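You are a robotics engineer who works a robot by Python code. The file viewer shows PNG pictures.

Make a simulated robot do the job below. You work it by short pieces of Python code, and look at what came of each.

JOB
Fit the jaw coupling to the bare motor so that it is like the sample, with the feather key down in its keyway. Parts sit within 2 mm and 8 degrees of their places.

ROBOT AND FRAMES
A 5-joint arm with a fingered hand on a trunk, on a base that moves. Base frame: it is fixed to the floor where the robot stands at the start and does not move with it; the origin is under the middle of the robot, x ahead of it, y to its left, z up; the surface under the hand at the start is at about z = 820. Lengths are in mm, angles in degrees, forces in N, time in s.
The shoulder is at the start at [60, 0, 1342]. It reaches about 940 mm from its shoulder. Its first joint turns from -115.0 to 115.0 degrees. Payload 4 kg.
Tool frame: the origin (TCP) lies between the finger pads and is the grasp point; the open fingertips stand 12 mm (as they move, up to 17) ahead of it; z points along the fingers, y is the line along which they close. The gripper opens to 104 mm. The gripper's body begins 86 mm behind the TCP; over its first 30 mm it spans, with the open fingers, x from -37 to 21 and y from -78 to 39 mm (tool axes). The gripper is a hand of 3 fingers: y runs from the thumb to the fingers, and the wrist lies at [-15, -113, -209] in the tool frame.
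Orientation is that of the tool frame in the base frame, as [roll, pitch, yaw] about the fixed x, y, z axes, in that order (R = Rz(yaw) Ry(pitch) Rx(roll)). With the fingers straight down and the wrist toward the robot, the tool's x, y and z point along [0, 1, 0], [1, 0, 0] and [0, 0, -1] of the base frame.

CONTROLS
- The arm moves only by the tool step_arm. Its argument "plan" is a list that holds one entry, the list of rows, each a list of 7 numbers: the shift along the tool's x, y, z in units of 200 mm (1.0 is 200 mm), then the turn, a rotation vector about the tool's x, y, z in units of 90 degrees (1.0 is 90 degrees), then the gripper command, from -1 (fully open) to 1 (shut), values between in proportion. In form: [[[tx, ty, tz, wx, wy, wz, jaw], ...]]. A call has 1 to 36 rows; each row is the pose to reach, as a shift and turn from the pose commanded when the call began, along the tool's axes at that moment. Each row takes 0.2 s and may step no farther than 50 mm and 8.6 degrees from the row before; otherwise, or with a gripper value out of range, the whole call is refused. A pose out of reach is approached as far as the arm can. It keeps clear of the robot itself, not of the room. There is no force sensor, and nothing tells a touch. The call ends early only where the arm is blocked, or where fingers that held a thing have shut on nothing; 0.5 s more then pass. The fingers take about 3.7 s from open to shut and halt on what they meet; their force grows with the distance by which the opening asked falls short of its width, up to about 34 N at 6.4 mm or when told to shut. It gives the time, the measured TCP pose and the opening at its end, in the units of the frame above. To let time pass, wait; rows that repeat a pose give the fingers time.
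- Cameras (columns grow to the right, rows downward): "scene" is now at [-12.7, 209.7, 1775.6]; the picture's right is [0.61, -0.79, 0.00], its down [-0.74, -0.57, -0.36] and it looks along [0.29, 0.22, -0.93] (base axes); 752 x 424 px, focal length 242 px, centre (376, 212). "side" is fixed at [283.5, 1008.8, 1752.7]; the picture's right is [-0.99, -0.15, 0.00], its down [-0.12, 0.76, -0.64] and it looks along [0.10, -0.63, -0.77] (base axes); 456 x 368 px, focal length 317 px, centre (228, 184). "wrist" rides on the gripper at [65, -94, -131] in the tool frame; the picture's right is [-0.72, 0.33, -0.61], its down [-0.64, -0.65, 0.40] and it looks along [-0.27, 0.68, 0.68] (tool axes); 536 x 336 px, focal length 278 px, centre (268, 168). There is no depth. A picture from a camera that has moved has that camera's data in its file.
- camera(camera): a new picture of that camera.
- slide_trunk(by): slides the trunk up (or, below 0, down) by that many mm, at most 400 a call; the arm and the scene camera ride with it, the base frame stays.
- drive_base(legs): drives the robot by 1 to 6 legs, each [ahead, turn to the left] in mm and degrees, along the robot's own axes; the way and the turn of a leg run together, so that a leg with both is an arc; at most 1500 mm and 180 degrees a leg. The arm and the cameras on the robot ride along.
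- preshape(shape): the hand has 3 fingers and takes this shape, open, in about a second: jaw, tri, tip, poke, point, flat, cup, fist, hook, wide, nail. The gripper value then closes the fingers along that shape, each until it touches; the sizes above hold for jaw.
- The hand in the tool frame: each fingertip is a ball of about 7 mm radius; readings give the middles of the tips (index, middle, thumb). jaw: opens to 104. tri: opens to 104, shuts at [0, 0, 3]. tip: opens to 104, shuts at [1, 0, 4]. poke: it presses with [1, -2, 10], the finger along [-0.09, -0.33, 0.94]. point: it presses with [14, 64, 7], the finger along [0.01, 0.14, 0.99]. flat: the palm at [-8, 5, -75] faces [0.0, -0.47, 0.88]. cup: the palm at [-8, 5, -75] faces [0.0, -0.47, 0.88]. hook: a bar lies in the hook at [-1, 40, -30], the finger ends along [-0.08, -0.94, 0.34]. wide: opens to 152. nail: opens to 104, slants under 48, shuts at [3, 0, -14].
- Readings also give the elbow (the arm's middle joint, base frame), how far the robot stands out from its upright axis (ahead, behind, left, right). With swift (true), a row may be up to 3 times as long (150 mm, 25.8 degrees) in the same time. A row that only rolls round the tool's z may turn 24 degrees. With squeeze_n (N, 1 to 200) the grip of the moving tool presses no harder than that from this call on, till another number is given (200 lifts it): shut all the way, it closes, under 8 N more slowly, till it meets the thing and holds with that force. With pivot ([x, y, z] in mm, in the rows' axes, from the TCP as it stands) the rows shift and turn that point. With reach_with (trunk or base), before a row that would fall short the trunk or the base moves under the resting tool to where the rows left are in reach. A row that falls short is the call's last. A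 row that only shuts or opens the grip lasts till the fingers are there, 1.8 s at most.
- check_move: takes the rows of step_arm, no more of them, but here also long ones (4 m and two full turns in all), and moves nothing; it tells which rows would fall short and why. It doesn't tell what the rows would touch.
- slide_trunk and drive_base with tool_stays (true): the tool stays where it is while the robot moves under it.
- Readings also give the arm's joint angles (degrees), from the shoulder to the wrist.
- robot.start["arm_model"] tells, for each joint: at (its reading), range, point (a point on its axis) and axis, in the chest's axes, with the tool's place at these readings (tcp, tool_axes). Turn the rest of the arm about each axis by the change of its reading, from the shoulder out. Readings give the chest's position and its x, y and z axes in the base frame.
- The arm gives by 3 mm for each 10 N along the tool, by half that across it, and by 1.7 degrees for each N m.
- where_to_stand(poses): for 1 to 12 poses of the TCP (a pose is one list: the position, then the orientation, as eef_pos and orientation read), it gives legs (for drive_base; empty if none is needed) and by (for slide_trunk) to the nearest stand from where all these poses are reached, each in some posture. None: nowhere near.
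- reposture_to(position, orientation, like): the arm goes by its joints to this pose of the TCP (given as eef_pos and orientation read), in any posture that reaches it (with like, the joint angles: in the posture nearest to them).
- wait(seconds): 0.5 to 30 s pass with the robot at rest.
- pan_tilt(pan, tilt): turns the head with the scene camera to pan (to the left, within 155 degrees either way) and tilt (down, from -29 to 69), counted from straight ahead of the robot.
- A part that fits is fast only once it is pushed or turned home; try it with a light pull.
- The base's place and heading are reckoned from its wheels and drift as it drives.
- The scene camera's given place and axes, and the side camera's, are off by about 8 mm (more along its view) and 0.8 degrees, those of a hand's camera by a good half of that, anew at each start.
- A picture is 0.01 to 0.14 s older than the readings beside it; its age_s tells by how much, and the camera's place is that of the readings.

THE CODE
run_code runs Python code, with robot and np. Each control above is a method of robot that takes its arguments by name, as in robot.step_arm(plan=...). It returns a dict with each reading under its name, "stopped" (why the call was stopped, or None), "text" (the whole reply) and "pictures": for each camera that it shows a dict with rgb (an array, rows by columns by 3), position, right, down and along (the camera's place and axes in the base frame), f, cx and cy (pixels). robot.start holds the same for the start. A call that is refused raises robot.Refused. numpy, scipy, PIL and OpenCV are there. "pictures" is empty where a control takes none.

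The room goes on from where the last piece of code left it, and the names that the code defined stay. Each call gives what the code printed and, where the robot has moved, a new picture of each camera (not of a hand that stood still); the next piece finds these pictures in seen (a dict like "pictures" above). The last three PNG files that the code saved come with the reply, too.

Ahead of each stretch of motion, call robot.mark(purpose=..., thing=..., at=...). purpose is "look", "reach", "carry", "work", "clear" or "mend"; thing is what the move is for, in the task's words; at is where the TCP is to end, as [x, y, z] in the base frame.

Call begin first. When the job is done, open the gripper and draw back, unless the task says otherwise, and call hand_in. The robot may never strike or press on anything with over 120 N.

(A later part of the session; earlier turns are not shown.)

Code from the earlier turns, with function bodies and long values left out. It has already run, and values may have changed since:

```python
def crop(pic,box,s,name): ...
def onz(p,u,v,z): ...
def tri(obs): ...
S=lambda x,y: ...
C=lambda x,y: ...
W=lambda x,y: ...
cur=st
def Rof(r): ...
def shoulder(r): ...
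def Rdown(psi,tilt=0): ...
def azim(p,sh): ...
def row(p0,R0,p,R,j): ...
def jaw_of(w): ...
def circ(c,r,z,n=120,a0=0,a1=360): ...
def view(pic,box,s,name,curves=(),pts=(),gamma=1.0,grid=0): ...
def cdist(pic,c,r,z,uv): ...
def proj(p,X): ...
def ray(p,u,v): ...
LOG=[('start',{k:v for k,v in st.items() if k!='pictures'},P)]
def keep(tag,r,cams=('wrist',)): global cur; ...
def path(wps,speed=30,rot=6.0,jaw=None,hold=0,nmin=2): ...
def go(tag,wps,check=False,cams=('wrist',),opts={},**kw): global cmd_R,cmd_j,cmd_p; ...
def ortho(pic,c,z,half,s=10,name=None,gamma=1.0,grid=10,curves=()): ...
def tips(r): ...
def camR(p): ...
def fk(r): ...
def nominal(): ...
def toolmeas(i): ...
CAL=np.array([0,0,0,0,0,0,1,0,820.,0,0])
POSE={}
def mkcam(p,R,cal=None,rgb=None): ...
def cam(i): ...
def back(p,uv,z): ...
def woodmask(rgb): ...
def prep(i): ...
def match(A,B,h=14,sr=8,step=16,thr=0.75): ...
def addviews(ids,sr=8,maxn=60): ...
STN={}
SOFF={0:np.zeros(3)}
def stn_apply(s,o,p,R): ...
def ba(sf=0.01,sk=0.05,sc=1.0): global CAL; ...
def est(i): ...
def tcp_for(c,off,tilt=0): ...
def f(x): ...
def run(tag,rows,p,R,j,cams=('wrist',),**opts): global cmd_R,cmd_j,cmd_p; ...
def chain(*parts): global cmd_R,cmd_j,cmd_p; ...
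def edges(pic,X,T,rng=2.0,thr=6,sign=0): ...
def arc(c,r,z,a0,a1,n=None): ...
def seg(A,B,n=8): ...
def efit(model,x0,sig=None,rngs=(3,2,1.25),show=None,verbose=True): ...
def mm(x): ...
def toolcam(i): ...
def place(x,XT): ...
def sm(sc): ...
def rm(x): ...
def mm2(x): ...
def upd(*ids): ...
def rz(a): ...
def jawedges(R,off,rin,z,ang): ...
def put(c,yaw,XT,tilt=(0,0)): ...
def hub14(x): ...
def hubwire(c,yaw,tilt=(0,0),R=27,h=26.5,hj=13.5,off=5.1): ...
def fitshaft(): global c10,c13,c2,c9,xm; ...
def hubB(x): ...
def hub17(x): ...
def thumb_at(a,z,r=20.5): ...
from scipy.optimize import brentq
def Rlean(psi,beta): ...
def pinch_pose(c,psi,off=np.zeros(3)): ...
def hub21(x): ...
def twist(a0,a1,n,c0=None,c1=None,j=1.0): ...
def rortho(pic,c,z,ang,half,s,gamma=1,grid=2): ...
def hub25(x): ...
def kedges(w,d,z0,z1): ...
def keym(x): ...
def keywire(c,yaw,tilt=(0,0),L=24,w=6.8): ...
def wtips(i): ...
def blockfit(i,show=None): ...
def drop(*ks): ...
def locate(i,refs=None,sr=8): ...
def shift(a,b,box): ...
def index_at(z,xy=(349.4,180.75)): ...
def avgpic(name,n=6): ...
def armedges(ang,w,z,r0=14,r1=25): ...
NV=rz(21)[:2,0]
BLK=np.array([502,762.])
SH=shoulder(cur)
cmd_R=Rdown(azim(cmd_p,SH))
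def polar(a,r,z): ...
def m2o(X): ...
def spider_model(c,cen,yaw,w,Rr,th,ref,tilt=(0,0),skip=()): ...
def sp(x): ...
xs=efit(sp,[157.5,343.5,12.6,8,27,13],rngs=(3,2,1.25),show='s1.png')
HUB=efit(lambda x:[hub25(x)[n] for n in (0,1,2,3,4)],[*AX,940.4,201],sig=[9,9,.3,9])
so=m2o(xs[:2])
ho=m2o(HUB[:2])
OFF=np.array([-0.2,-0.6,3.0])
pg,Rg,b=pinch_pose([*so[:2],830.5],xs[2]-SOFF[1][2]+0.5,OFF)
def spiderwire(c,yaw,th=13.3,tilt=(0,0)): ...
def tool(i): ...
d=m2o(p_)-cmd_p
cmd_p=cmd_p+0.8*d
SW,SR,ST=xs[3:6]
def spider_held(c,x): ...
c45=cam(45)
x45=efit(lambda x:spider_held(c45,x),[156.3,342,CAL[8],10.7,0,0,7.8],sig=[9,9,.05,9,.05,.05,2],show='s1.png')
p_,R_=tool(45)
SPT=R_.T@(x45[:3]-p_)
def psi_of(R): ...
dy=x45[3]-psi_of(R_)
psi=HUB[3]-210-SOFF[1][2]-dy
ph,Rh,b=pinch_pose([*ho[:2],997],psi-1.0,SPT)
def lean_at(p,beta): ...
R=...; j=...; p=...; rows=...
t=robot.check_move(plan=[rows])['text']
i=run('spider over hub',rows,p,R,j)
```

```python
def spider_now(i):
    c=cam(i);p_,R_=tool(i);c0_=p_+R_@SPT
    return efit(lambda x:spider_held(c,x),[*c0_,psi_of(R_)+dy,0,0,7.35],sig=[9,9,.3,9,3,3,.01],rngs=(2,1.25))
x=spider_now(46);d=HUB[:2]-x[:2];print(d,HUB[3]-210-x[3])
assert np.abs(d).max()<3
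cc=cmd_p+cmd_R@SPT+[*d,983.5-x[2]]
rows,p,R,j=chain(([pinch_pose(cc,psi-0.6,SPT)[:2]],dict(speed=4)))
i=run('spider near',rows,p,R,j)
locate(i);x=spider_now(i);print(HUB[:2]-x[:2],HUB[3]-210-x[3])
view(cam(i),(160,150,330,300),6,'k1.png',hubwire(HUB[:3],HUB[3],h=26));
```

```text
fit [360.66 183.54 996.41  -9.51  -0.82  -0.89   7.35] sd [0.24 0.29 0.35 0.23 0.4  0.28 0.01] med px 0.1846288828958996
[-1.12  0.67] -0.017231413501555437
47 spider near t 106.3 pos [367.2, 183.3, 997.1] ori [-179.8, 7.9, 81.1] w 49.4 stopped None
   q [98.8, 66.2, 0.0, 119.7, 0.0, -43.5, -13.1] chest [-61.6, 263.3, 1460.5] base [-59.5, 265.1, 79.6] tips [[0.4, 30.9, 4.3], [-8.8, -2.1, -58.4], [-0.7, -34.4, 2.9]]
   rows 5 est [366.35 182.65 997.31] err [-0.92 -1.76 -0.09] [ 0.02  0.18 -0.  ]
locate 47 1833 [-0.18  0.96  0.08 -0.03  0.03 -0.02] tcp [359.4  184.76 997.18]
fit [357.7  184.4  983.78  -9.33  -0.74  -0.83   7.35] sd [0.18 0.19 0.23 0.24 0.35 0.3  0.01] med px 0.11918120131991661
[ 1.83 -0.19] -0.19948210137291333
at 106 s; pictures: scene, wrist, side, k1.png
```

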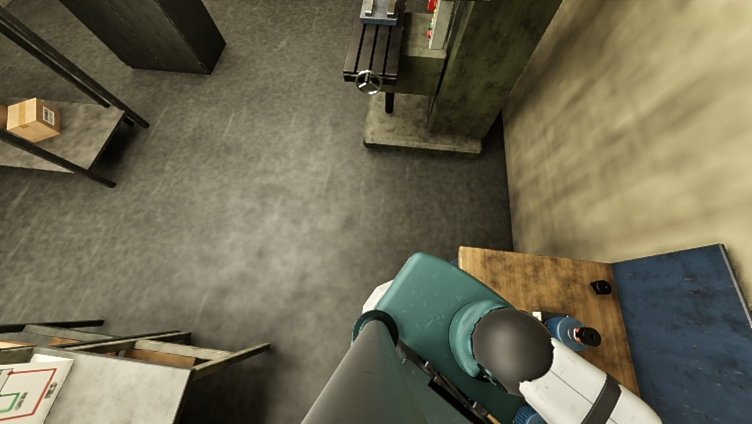

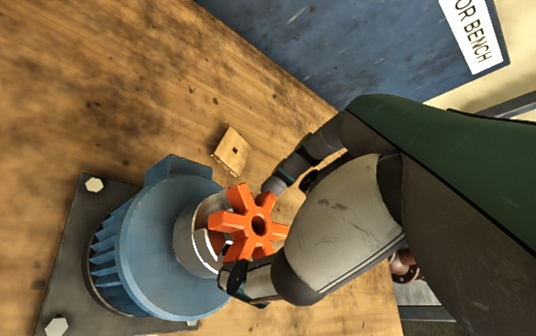

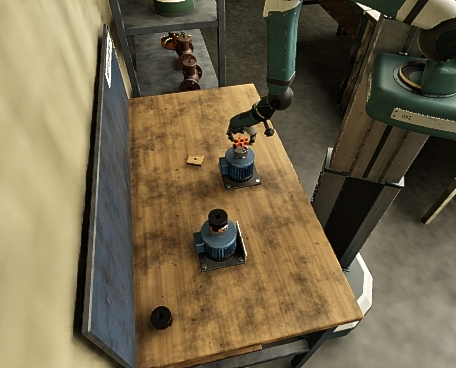

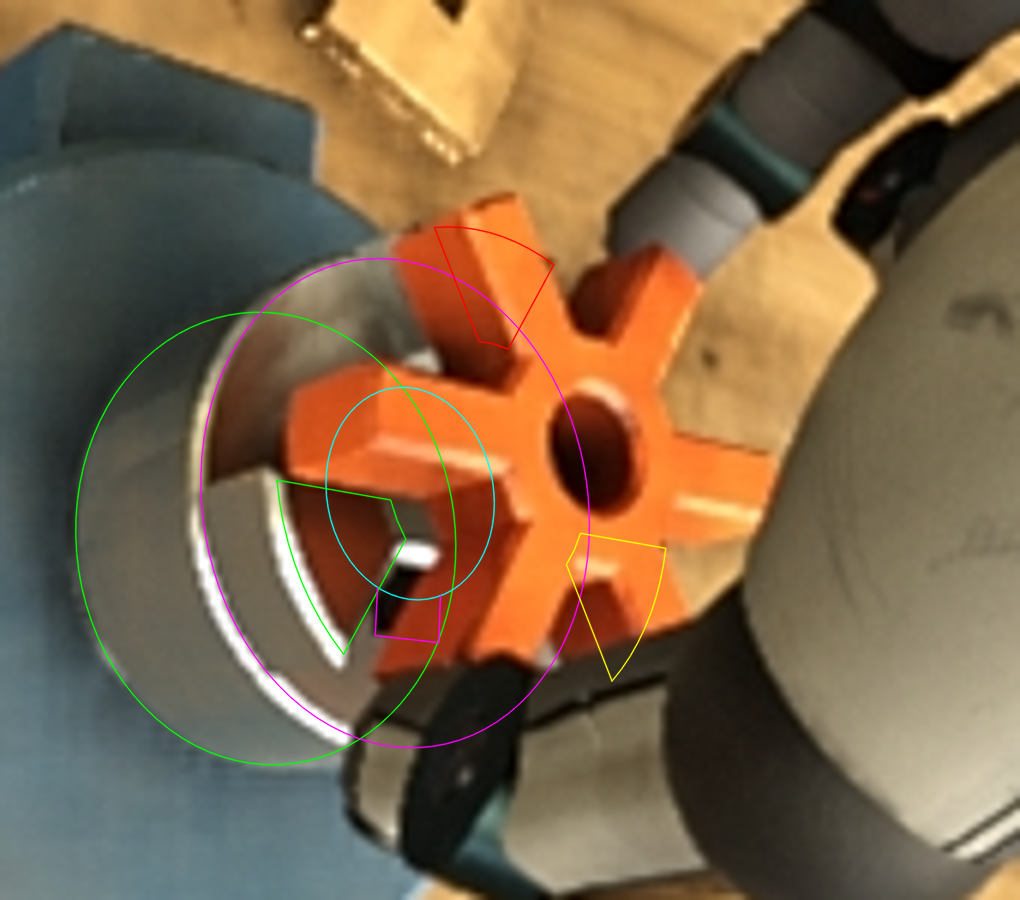

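```python
rows,p,R,j=chain(([(cmd_p+[1.15,-0.15,-1.5],cmd_R),(cmd_p+[1.15,-0.15,-8],cmd_R)],dict(speed=2)))
i=run('spider enters',rows,p,R,j)
locate(i);x=spider_now(i);print(HUB[:2]-x[:2],HUB[3]-210-x[3])
view(cam(i),(160,150,330,300),6,'k1.png');
```

```text
48 spider enters t 107.6 pos [369.1, 183.2, 989.5] ori [-179.8, 7.9, 81.1] w 49.1 stopped None
   q [98.7, 67.5, 0.0, 118.5, 0.0, -43.5, -13.0] chest [-61.8, 263.3, 1460.6] base [-59.5, 265.1, 79.6] tips [[0.4, 30.9, 4.3], [-8.8, -2.1, -58.4], [-0.7, -34.4, 2.9]]
   rows 6 est [367.87 182.81 989.97] err [-0.54 -1.46  0.57] [-0.    0.18 -0.09]
locate 48 1807 [-0.16  0.51  0.51  0.02  0.02  0.07] tcp [361.05 184.35 990.34]
fit [359.27 183.91 977.21  -9.75   1.44   0.45   7.35] sd [0.19 0.22 0.26 0.22 0.39 0.3  0.01] med px 0.19624060131439655
[0.26 0.3 ] 0.2219549488597039
at 108 s; pictures: scene, wrist, side, k1.png
```

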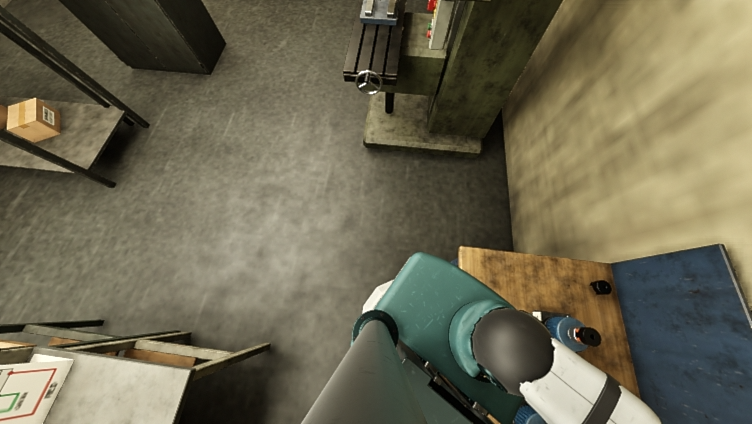

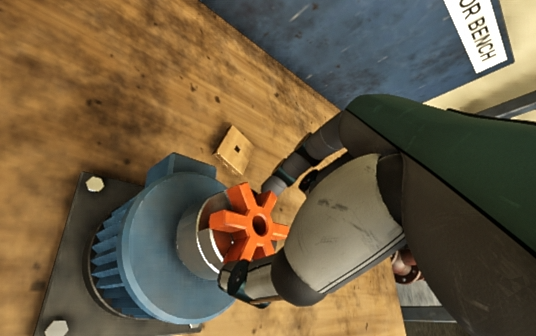

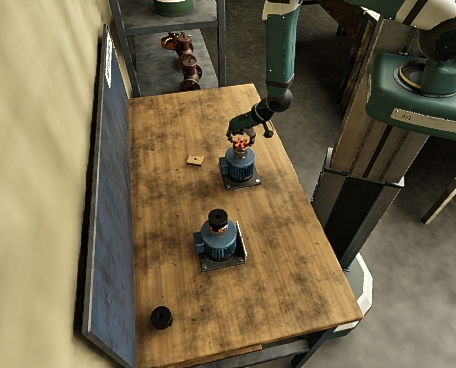

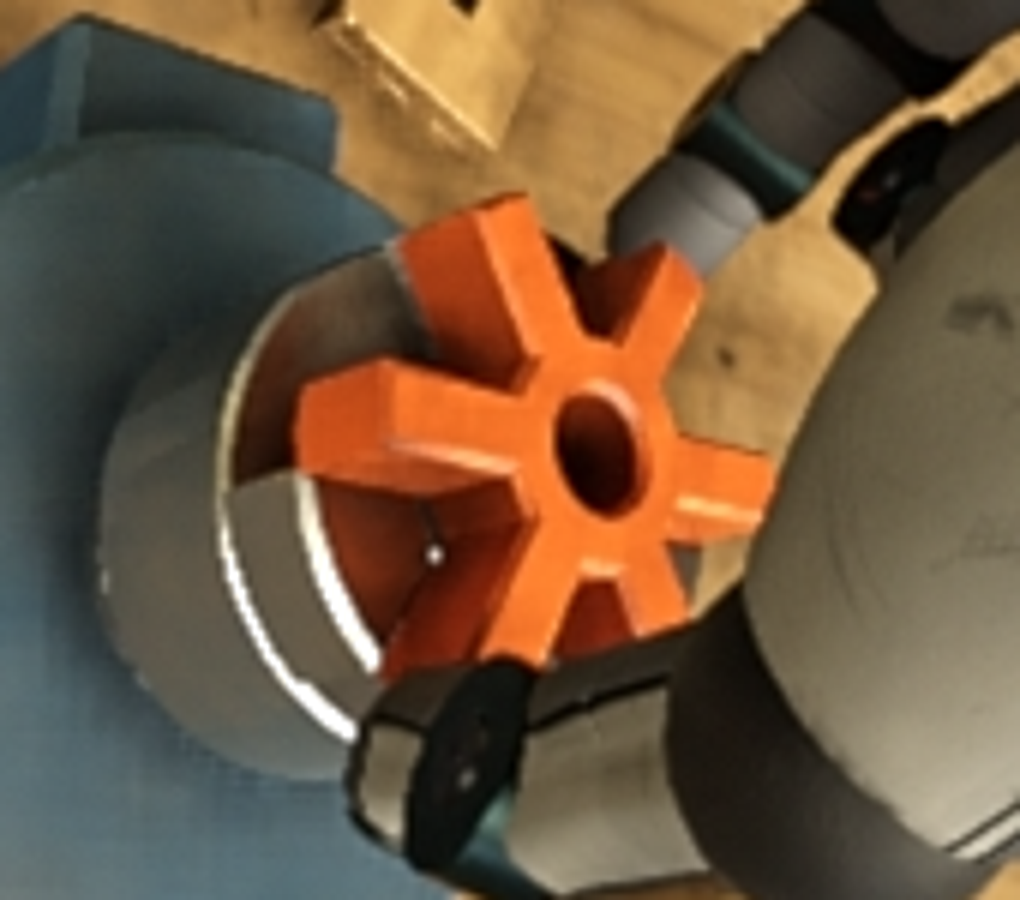

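```python
rows,p,R,j=chain(([(cmd_p+[0.1,0.15,-11.5],cmd_R)],dict(speed=2.2)))
i=run('spider down',rows,p,R,j,squeeze_n=12)
locate(i);x=spider_now(i);print(HUB[:2]-x[:2],HUB[3]-210-x[3])
view(cam(i),(170,150,330,300),6,'k1.png',spiderwire([*HUB[:2],966.4],HUB[3]-210));
```

```text
49 spider down t 109.3 pos [368.5, 183.0, 978.8] ori [-179.9, 7.9, 81.1] w 47.8 stopped None
   q [98.7, 69.5, 0.0, 117.0, 0.0, -44.1, -13.0] chest [-61.5, 263.0, 1460.5] base [-59.5, 265.0, 79.6] tips [[-0.8, 29.8, 4.1], [-8.8, -2.1, -58.4], [-0.7, -34.4, 2.9]]
   rows 7 est [368.26 182.73 978.66] err [-0.26 -1.69  0.76] [-0.02  0.15 -0.03]
locate 49 1691 [-0.08  0.26  0.19  0.06  0.02  0.01] tcp [361.4  184.18 978.79]
fit [359.97 183.49 965.42 -10.13   0.24   0.13   7.35] sd [0.18 0.22 0.24 0.22 0.48 0.3  0.01] med px 0.2295281224711851
[-0.44  0.72] 0.5963046702934687
at 109 s; pictures: scene, wrist, side, k1.png
```

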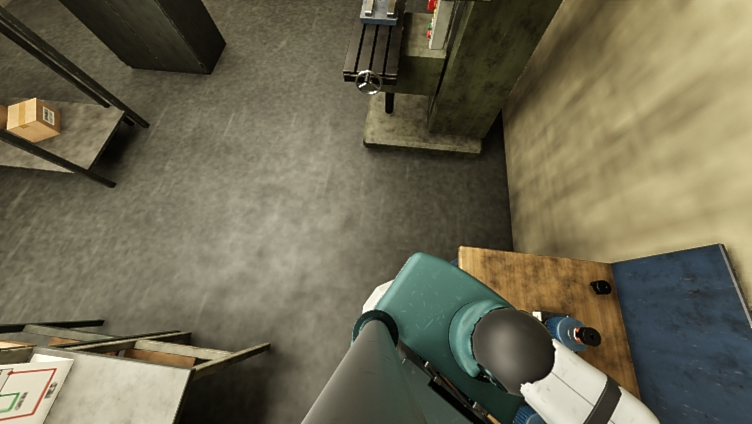

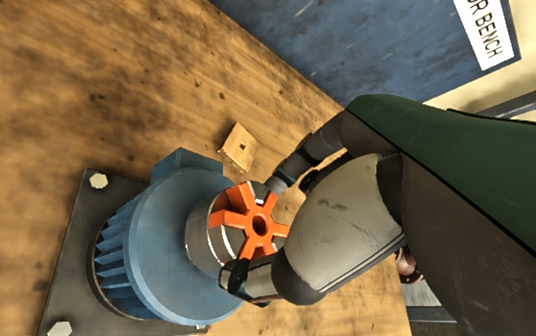

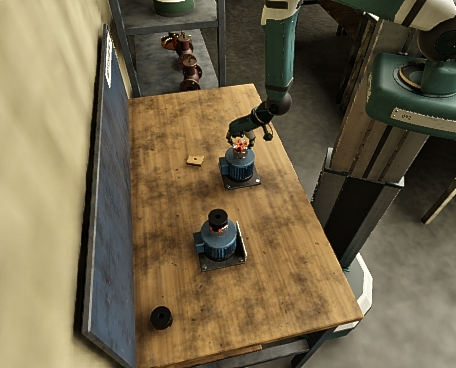

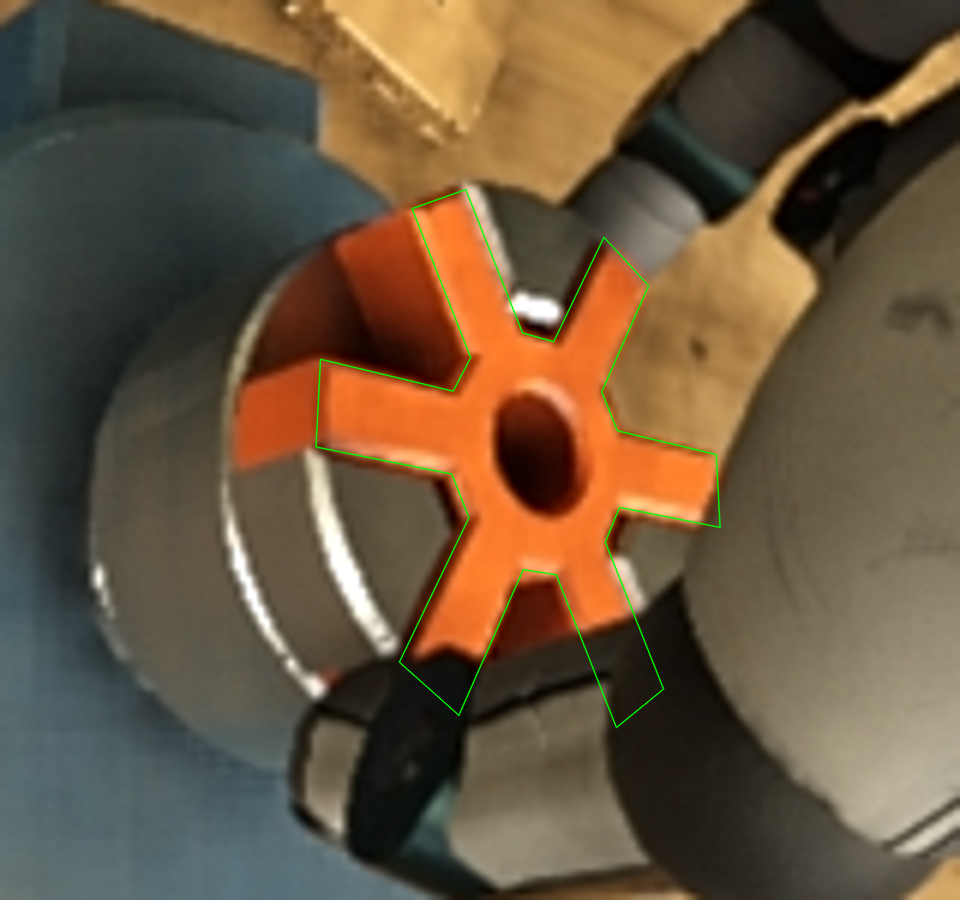

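```python
robot.mark(purpose='clear',thing='spider',at=[372,200,1045])
jw=jaw_of(74)
rows,p,R,j=chain(([(cmd_p+[0,0,30],cmd_R),lean_at(cmd_p+[2,8,66],-8)],dict(speed=18,jaw=jw)))
rows=[[0,0,0,0,0,0,jw]]+rows
i=run('off spider',rows,p,R,j)
locate(i)
view(cam(i),(150,190,290,320),7,'k1.png',spiderwire([*HUB[:2],966.4],HUB[3]-210));
bo=m2o(BLK-12*NV);print(bo,azim(bo,SH))
ph,Rh,b=pinch_pose([*bo[:2],1075],62,OFF);print(ph,b)
rows,p,R,j=chain(([lean_at([425,400,1078],-12),lean_at([475,600,1080],-16),(ph,Rh)],dict(speed=38)))
print(len(rows),robot.check_move(plan=[rows])['text'])
```

```text
50 off spider t 111.5 pos [368.8, 191.4, 1045.0] ori [-179.9, 8.1, 82.3] w 76.9 stopped None
   q [97.6, 57.8, 0.0, 125.4, 0.0, -40.8, -13.1] chest [-61.7, 263.4, 1460.5] base [-59.5, 265.1, 79.6] tips [[-0.1, 45.0, 4.1], [-8.8, -4.7, -46.8], [-0.2, -44.3, 3.0]]
   rows 6 est [ 368.22  191.38 1044.47] err [-2.29 -1.04  0.57] [-0.03  0.1  -0.13]
locate 50 2477 [-0.26  1.03  0.45  0.02 -0.04  0.02] tcp [ 361.4   193.25 1044.82]
[507.45 754.46   0.  ] 36.436996434362705
[ 506.68  755.55 1077.76] -19.44941033050657
20 every row is in reach
fingertips at the last pose, as now bent (base frame): [[530.0, 793.0, 1073.0], [500.0, 755.0, 1124.0], [488.0, 714.0, 1074.0]]
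at 112 s; pictures: scene, wrist, side, k1.png
```

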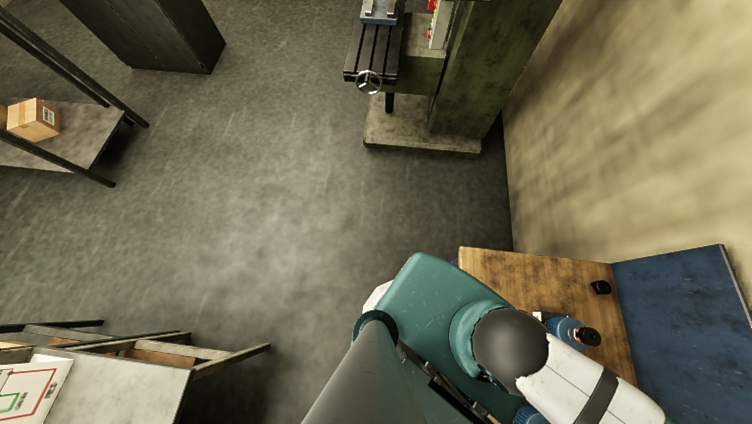

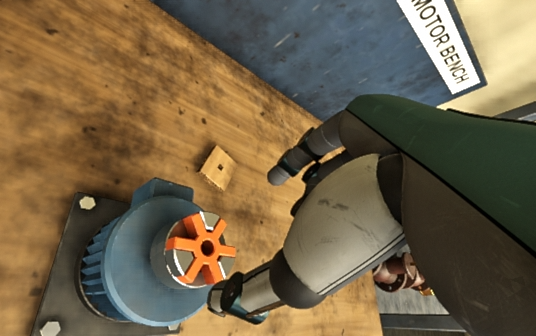

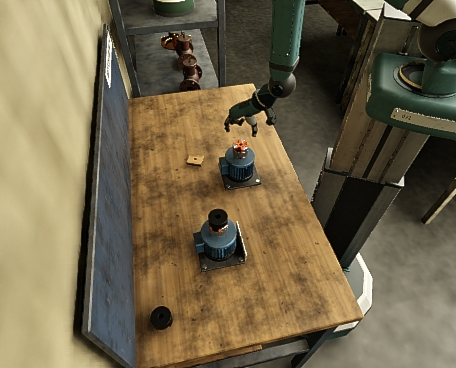

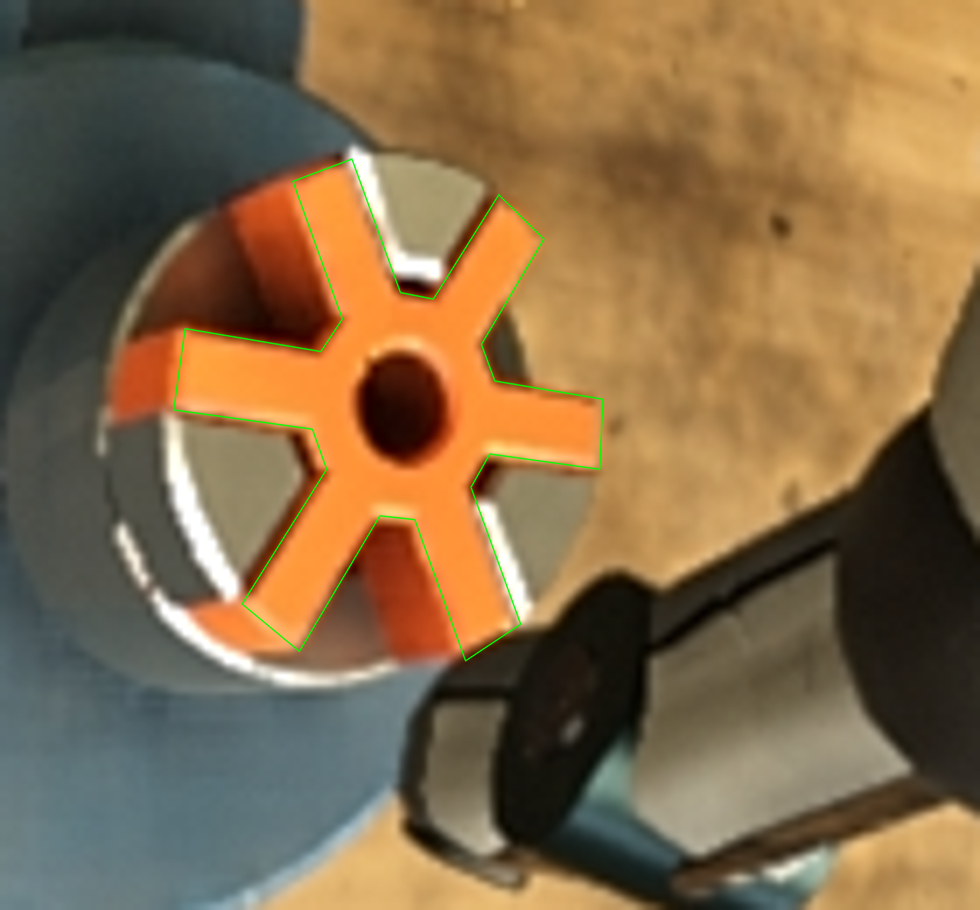

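```python
robot.mark(purpose='reach',thing='black hub',at=[519,759,853])
i=run('high over black',rows,p,R,j)
upd(i)
view(cam(i),(0,0,536,336),3,'k1.png',[circ(BLK,28,859)],gamma=.7);
```

```text
51 high over black t 116.0 pos [510.3, 754.5, 1076.5] ori [-179.9, 19.3, 151.7] w 77.0 stopped None
   q [41.3, 71.1, 0.0, 70.8, 0.0, -3.0, -30.2] chest [-61.6, 263.4, 1460.5] base [-59.5, 265.1, 79.6] tips [[-0.1, 45.0, 4.1], [-8.8, -4.7, -46.8], [-0.2, -44.3, 3.0]]
   rows 20 est [ 509.22  754.94 1077.13] err [ 2.54 -0.61 -0.63] [-0.01  0.16 -0.29]
{}
cal [-3.017, 1.346, 0.805, 0.245, 0.152, 0.451, 1.0, 0.0, 821.569, -0.088, 0.059] 
sd [0.345, 0.469, 0.614, 0.052, 0.043, 0.049, 0.0, 0.0, 0.757, 0.144, 0.119] 
med err 0.0666625496298365 tips [[0.7, -0.1], [-0.4, 0.5], [1.0, 0.3], [0.0, -0.8]] {0: array([0., 0., 0.]), 1: array([-9.61, -2.64,  0.98])}
last pose corr [[-0.25  0.38 -0.88  0.06 -0.09  0.05]
 [ 0.06  0.06  0.63  0.    0.04 -0.08]
 [-0.07 -0.06  0.34 -0.06  0.    0.09]
 [ 0.    0.    0.    0.    0.    0.  ]]
at 116 s; pictures: scene, wrist, side, k1.png
```

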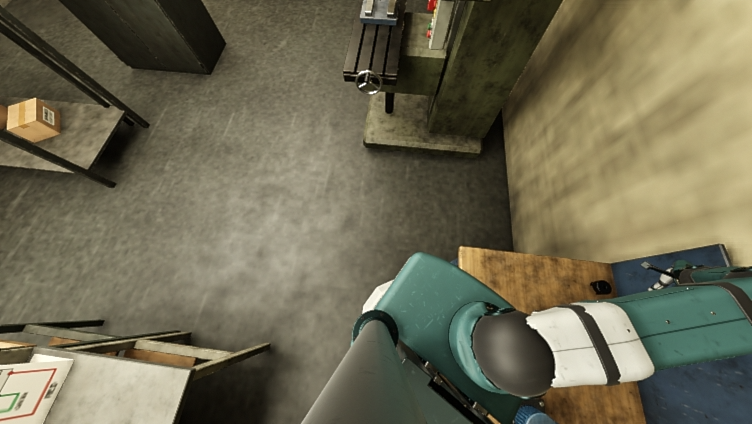

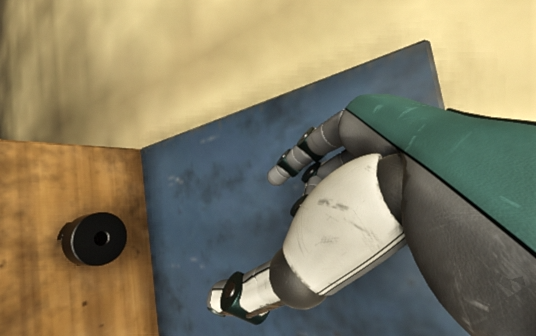

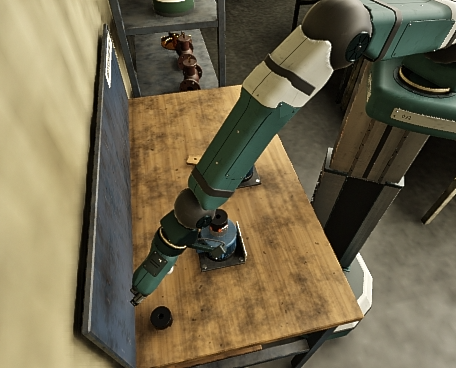

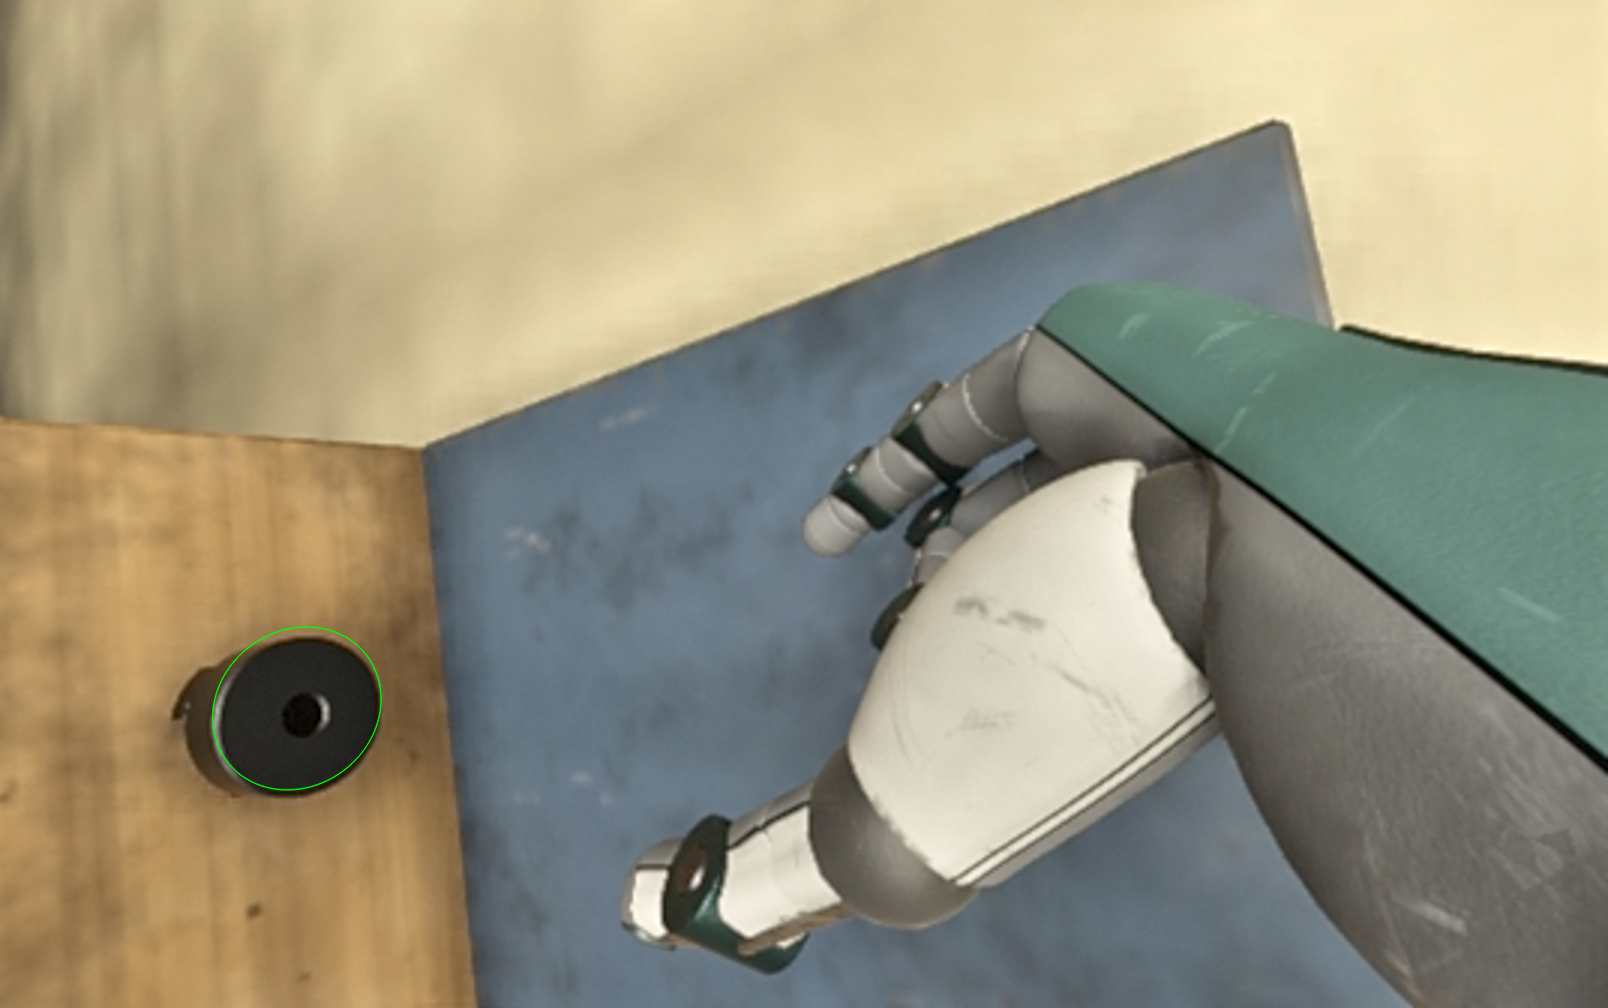

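```python
print('board n',back(cam(51),(465/3,900/3),CAL[8])[:2]@NV,'tips n',wtips(51)[:,:2]@NV)
r=robot.slide_trunk(by=-160);keep('trunk down',r);i=len(LOG)-1;STN[i]=1
SH=SH-[0,0,160];print(shoulder(cur),SH)
upd(i);print(m2o(tool(i)[0]),est(i),cmd_p-[0,0,160])
view(cam(i),(130,160,300,300),7,'k1.png',[circ((503.5,759),28,859),circ((503.5,759),28,835),circ((503.5,759),28,821.5)],gamma=.55);
```

```text
board n 819.0324852834242 tips n [766.39 723.6  699.52]
52 trunk down t 118.6 pos [508.5, 756.1, 917.7] ori [180.0, 19.3, 151.8] w 77.0 stopped None
   q [41.3, 71.1, 0.0, 71.0, 0.0, -3.2, -30.1] chest [-60.0, 262.5, 1298.9] base [-59.5, 265.1, 79.6] tips [[-0.1, 45.0, 4.1], [-8.8, -4.7, -46.8], [-0.2, -44.3, 3.0]]
[ -48.95  321.47 1298.9 ] [ -51.35  323.27 1300.43]
{(51, 52): 10}
cal [-3.031, 1.381, 0.833, 0.243, 0.157, 0.456, 1.0, 0.0, 821.49, -0.082, 0.057] 
sd [0.345, 0.468, 0.613, 0.052, 0.042, 0.049, 0.0, 0.0, 0.753, 0.144, 0.119] 
med err 0.06671021527442925 tips [[0.6, -0.1], [-0.4, 0.5], [1.0, 0.3], [0.0, -0.8]] {0: array([0., 0., 0.]), 1: array([-9.61, -2.58,  0.98])}
last pose corr [[ 0.04  0.07  0.62 -0.    0.04 -0.08]
 [-0.05 -0.08  0.34 -0.06  0.01  0.09]
 [-0.09  0.44 -0.21  0.04  0.01  0.04]
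 [ 0.09 -0.44  0.38 -0.   -0.01 -0.04]]
[508.9  755.78 917.05] [509.05 755.33 916.03] [506.68 755.55 917.76]
at 119 s; pictures: scene, wrist, side, k1.png
```

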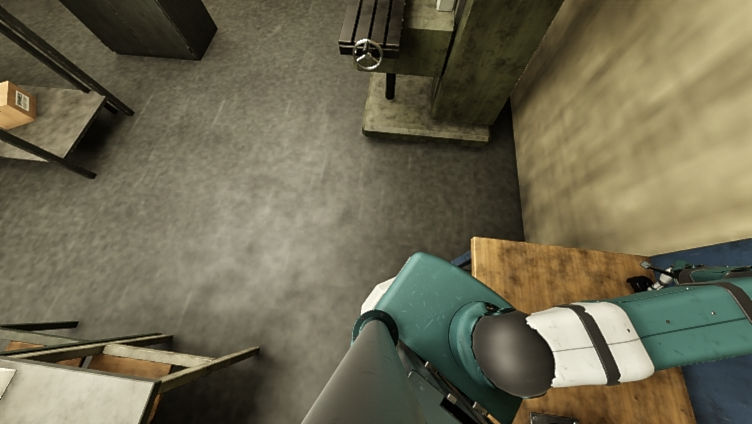

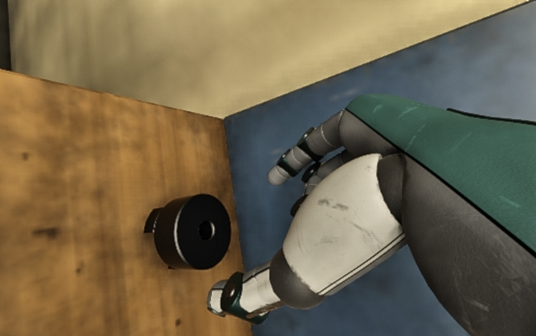

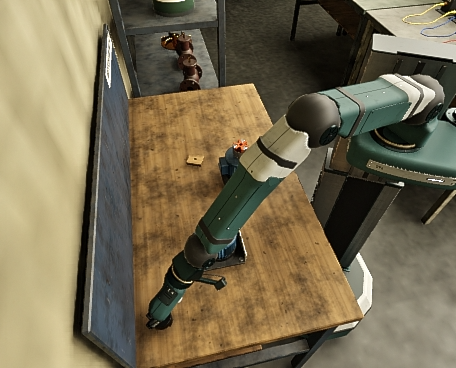

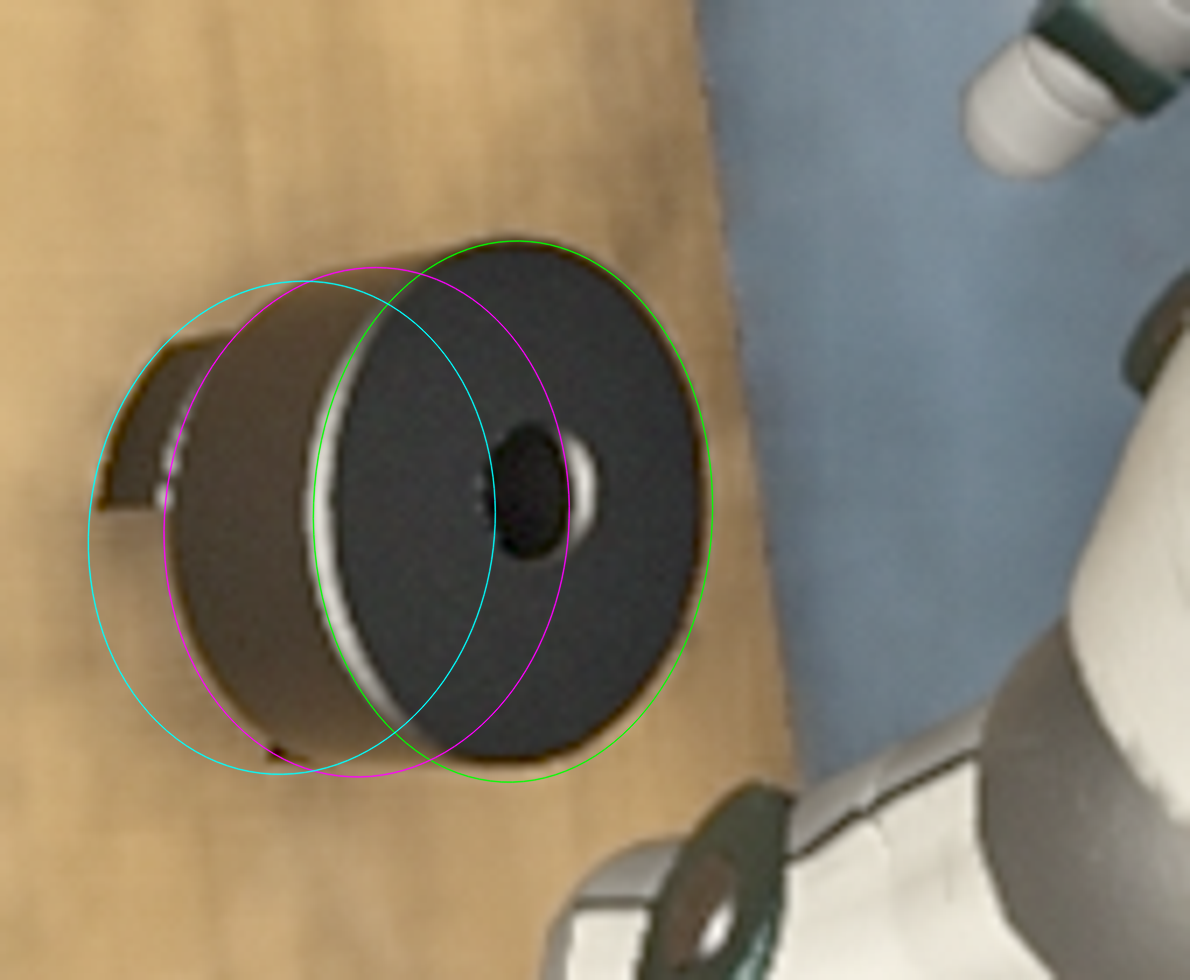

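```python
def black_model(c,cen,jaw,dims,va,tilt=(0,0),jref=None,lim=(-75,75),top=(-85,85),sides=(1,1)):
    """cen: centre at the jaws' ends; va: azimuth toward the camera"""
    Rb,Rt,hj,ht,ha=dims;jref=jaw if jref is None else jref
    L=[arc((0,0),Rt,ht,va+180+top[0],va+180+top[1]),arc((0,0),Rb,0,jref-12,jref+12,8)]
    if jref-24>va+lim[0]+8: L.append(arc((0,0),Rb,hj,va+lim[0],jref-26))
    if jref+24<va+lim[1]-8: L.append(arc((0,0),Rb,hj,jref+24,va+lim[1]))
    for s_,use in zip((-1,1),sides):
        if use: e=rz(jaw+s_*ha)@[Rb,0,0];L.append(seg(e+[0,0,2],e+[0,0,9.5],10))
    return [(c,*put(cen,0,a,tilt)) for a in L]
def toward(c,cen): d=c['position']-np.r_[cen[:2],0];return np.degrees(np.arctan2(d[1],d[0]))%360
c51,c52=cam(51),cam(52);va=toward(c52,BLK);print(va)
xb=efit(lambda x:black_model(c52,np.array([x[0],x[1],CAL[8]]),x[2],x[3:8],va,jref=168,lim=(-75,55))+black_model(c51,np.array([x[0],x[1],CAL[8]]),x[2],x[3:8],va,jref=168)[:1],
        [503.2,760,168,27.5,27,13.5,37.5,17],sig=[9,9,9,1,1,1,2,3],show='s1.png')
BD=xb[3:8];bo=m2o(xb[:2]);print(bo)
for p0 in (58,62,66):
    # jaw direction in hand stays (jaw - pinch); final jaw direction 200.5-120
    pf=p0+(HUB[3]-120-xb[2]);bf=pinch_pose([*ho[:2],1000],pf,OFF)[2];p1=psi_of(lean_at([*bo[:2],850],bf)[1])
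    print(p0,pinch_pose([*bo[:2],850],p0,OFF)[2],'final pinch',pf,'lean',bf,'pinch after twist',p1)
```

```text
195.10099315973414
fit [503.49 759.79 165.1   27.53  27.6   13.18  37.1   17.31] sd [0.15 0.06 2.92 0.15 0.09 0.21 0.18 2.89] med px 0.10783364444632802
[520.17 756.28   0.  ]
58 -16.44693812268899 final pinch -26.629606783638593 lean 4.259735656215525 pinch after twist 29.983199642391853
62 -19.90918543388588 final pinch -22.629606783638593 lean 1.5101033717286643 pinch after twist 33.8246144583486
66 -23.66436420504099 final pinch -18.629606783638593 lean -1.2151456917127634 pinch after twist 37.66170507886131
at 119 s; pictures: s1.png
```

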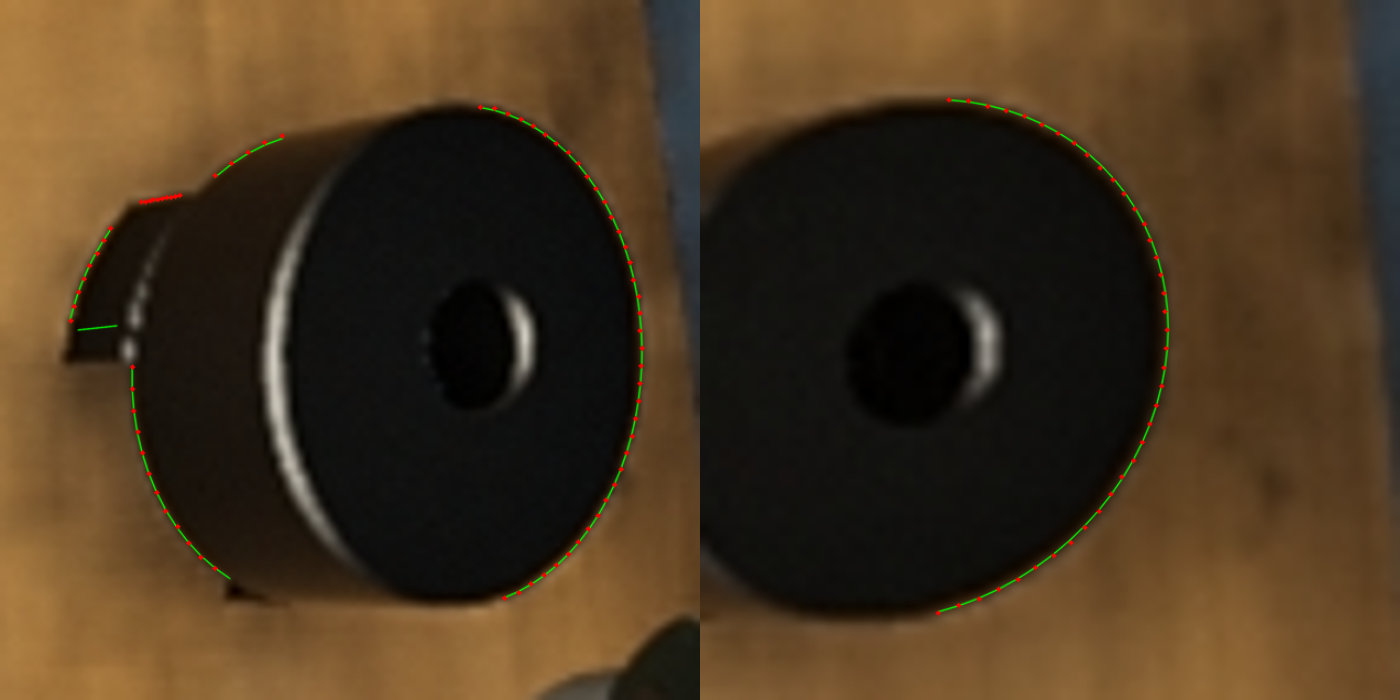

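```python
xb=efit(lambda x:black_model(c52,np.array([x[0],x[1],CAL[8]]),x[2],x[3:8],va,jref=168,lim=(-75,55))+black_model(c51,np.array([x[0],x[1],CAL[8]]),x[2],x[3:8],va,jref=168)[:1],
        [503.5,759.8,168.5,27.5,27.5,13.2,37.1,20.5],sig=[9,9,9,1,1,1,2,3])
BD=xb[3:8];bo=m2o(xb[:2]);print(bo)
cmd_p=np.array([508.7,755.5,916.8]);SH=np.array([-50.3,322.3,1300.])
OFF=np.array([-0.2,-1.2,3.3])
pg,Rg,b=pinch_pose([*bo[:2],848.5],62,OFF);print(pg,b)
robot.mark(purpose='reach',thing='black hub',at=pg.round(1).tolist())
rows,p,R,j=chain(([(pg+[0,0,24],Rg)],dict(speed=12,jaw=jaw_of(72))))
t=robot.check_move(plan=[rows+[row(cmd_p,cmd_R,*pinch_pose([*bo[:2],848.5],a,OFF)[:2],j) for a in (62,50,40,30)]])['text'];print(t)
assert 'every row is in reach' in t
i=run('near black',rows,p,R,j)
upd(i);print(wtips(i))
c=cam(i);va=toward(c,BLK)
x=efit(lambda x:black_model(c,np.array([x[0],x[1],CAL[8]]),x[2],BD,va,jref=168,lim=(-75,45),top=(-60,85)),xb[:3],show='s1.png')
```

```text
fit [503.47 759.79 169.09  27.51  27.62  13.16  37.08  21.32] sd [0.15 0.06 0.26 0.15 0.09 0.21 0.18 0.23] med px 0.10208390097807142
[520.16 756.27   0.  ]
[519.57 757.95 851.54] -19.782850957899985
every row is in reach
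fingertips at the last pose, as now bent (base frame): [[559.0, 779.0, 847.0], [524.0, 744.0, 897.0], [482.0, 734.0, 848.0]]
53 near black t 119.9 pos [519.7, 757.8, 875.5] ori [-179.7, 19.6, 151.9] w 74.1 stopped None
   q [41.6, 78.6, 0.0, 62.8, 0.0, -2.2, -30.8] chest [-60.0, 262.6, 1299.0] base [-59.5, 265.1, 79.6] tips [[-0.3, 42.7, 3.9], [-8.8, -4.7, -46.8], [-0.1, -43.2, 2.8]]
   rows 5 est [519.03 757.33 874.57] err [-0.54 -0.61 -0.97] [-0.22  0.29 -0.05]
{(51, 53): 11, (52, 53): 23}
cal [-3.033, 1.393, 0.846, 0.242, 0.158, 0.457, 1.0, 0.0, 821.46, -0.081, 0.058] 
sd [0.344, 0.466, 0.612, 0.052, 0.042, 0.048, 0.0, 0.0, 0.745, 0.144, 0.119] 
med err 0.06671840241012215 tips [[0.6, -0.1], [-0.4, 0.5], [1.0, 0.3], [0.0, -0.8]] {0: array([0., 0., 0.]), 1: array([-9.61, -2.56,  0.98])}
last pose corr [[-0.05 -0.08  0.34 -0.06  0.01  0.09]
 [-0.07  0.41 -0.24  0.04  0.03  0.04]
 [ 0.05 -0.37  0.27 -0.01 -0.02 -0.06]
 [ 0.02 -0.04  0.2   0.   -0.01  0.02]]
[[523.12 798.84 871.68]
 [493.64 760.99 922.56]
 [483.56 722.6  873.15]]
fit [503.56 759.98 169.22] sd [0.05 0.06 0.18] med px 0.11153222519859403
at 120 s; pictures: scene, wrist, side, s1.png
```

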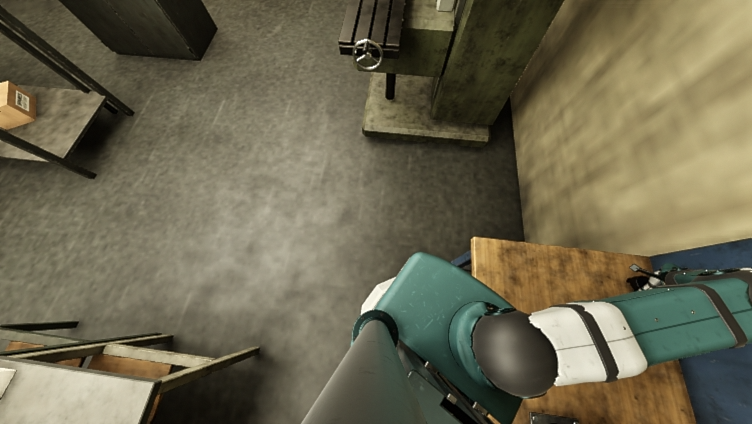

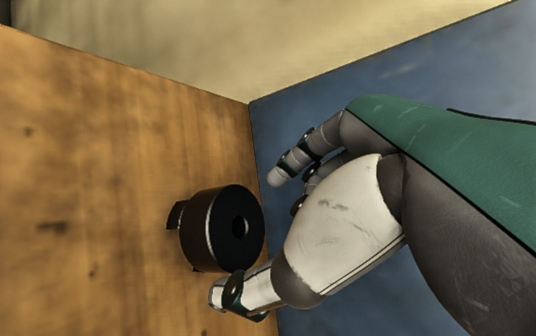

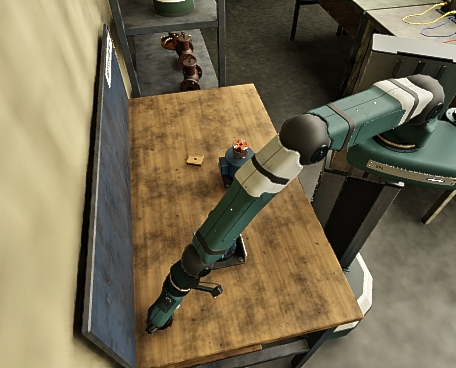

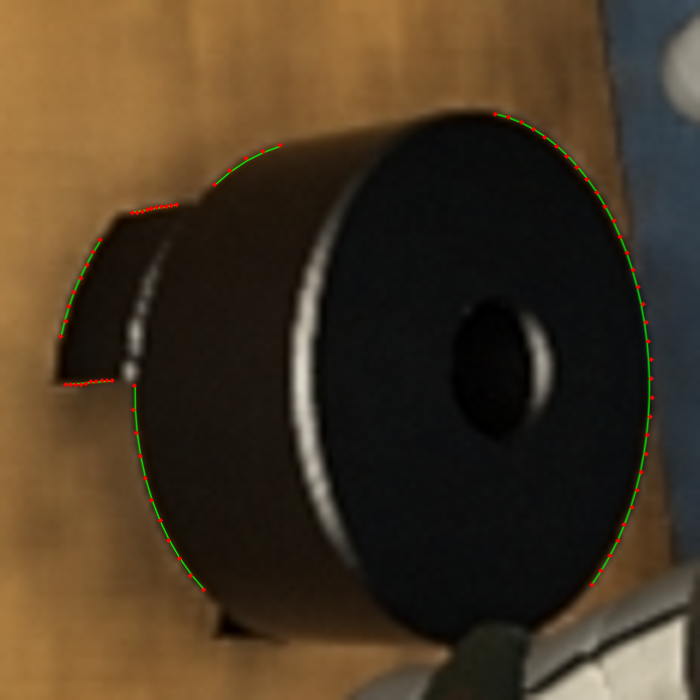

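```python
cmd_p=cmd_p+[-0.4,-0.5,-0.4]
rows,p,R,j=chain(([(pg,Rg)],dict(speed=8)))
rows.append(rows[-1][:6]+[1.0])
i=run('pinch black',rows,p,R,1.0,squeeze_n=8)
locate(i,refs=[51,52,53]);print(wtips(i))
c=cam(i);va=toward(c,BLK)
x=efit(lambda x:black_model(c,np.array([x[0],x[1],CAL[8]]),x[2],BD,va,jref=168,lim=(-75,35),top=(-35,85)),xb[:3],show='s1.png')
assert 45<cur['gripper_width']<57
PC=cmd_p+cmd_R@OFF
rows,p,R,j=twist(62,30,11,PC,PC-[0,0,0.8]);PC=PC-[0,0,0.8]
robot.mark(purpose='work',thing='black hub',at=p.round(1).tolist())
i=run('twist black',rows,p,R,j)
upd(i);print(wtips(i))
c=cam(i);va=toward(c,BLK);print(va)
view(c,(170,150,330,300),6,'k1.png',[circ(x[:2],27.5,z) for z in (858.6,834.7,821.5)],gamma=.55);
```

```text
54 pinch black t 123.0 pos [520.4, 757.5, 852.1] ori [-179.7, 19.6, 151.9] w 50.3 stopped None
   q [41.6, 82.5, 0.0, 59.0, 0.0, -2.5, -30.8] chest [-59.9, 262.6, 1299.0] base [-59.5, 265.1, 79.6] tips [[-0.1, 31.6, 4.3], [-9.2, -4.6, -52.2], [0.2, -33.9, 3.2]]
   rows 5 est [520.39 757.21 850.84] err [ 0.82 -0.73 -0.69] [-0.17  0.23 -0.14]
locate 54 61 [-0.33  0.74  0.47 -0.02 -0.03  0.05] tcp [503.33 761.7  851.81]
[[519.09 789.11 847.65]
 [493.39 761.89 904.08]
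 [488.66 731.11 848.89]]
fit [503.68 760.09 169.55] sd [0.06 0.06 0.18] med px 0.12704315097880675
55 twist black t 125.7 pos [522.4, 757.1, 850.5] ori [180.0, -4.4, 119.8] w 49.8 stopped None
   q [43.7, 83.5, 0.0, 55.5, 0.0, 3.8, 7.3] chest [-60.0, 262.4, 1299.0] base [-59.5, 265.1, 79.6] tips [[0.6, 31.4, 3.6], [-7.9, -3.3, -58.0], [0.2, -33.9, 3.2]]
   rows 11 est [521.99 756.88 850.57] err [ 0.77  0.05 -0.43] [ 0.05  0.04 -0.14]
{(51, 55): 11, (52, 55): 14, (53, 55): 16}
cal [-3.008, 1.428, 0.828, 0.248, 0.159, 0.457, 1.0, 0.0, 821.378, -0.066, 0.059] 
sd [0.331, 0.458, 0.6, 0.051, 0.041, 0.048, 0.0, 0.0, 0.734, 0.143, 0.119] 
med err 0.0669746591477232 tips [[0.6, -0.0], [-0.4, 0.6], [1.0, 0.4], [0.0, -0.7]] {0: array([0., 0., 0.]), 1: array([-9.66, -2.5 ,  0.98])}
last pose corr [[-0.03  0.51 -0.48  0.04  0.03  0.04]
 [ 0.01 -0.34  0.29 -0.   -0.01 -0.04]
 [-0.01  0.01  0.18 -0.01  0.    0.04]
 [ 0.03 -0.18  0.56  0.02 -0.04 -0.04]]
[[531.5  777.55 847.76]
 [508.41 748.45 908.51]
 [475.62 743.75 848.09]]
182.0295317731593
at 126 s; pictures: scene, wrist, side, s1.png, k1.png
```

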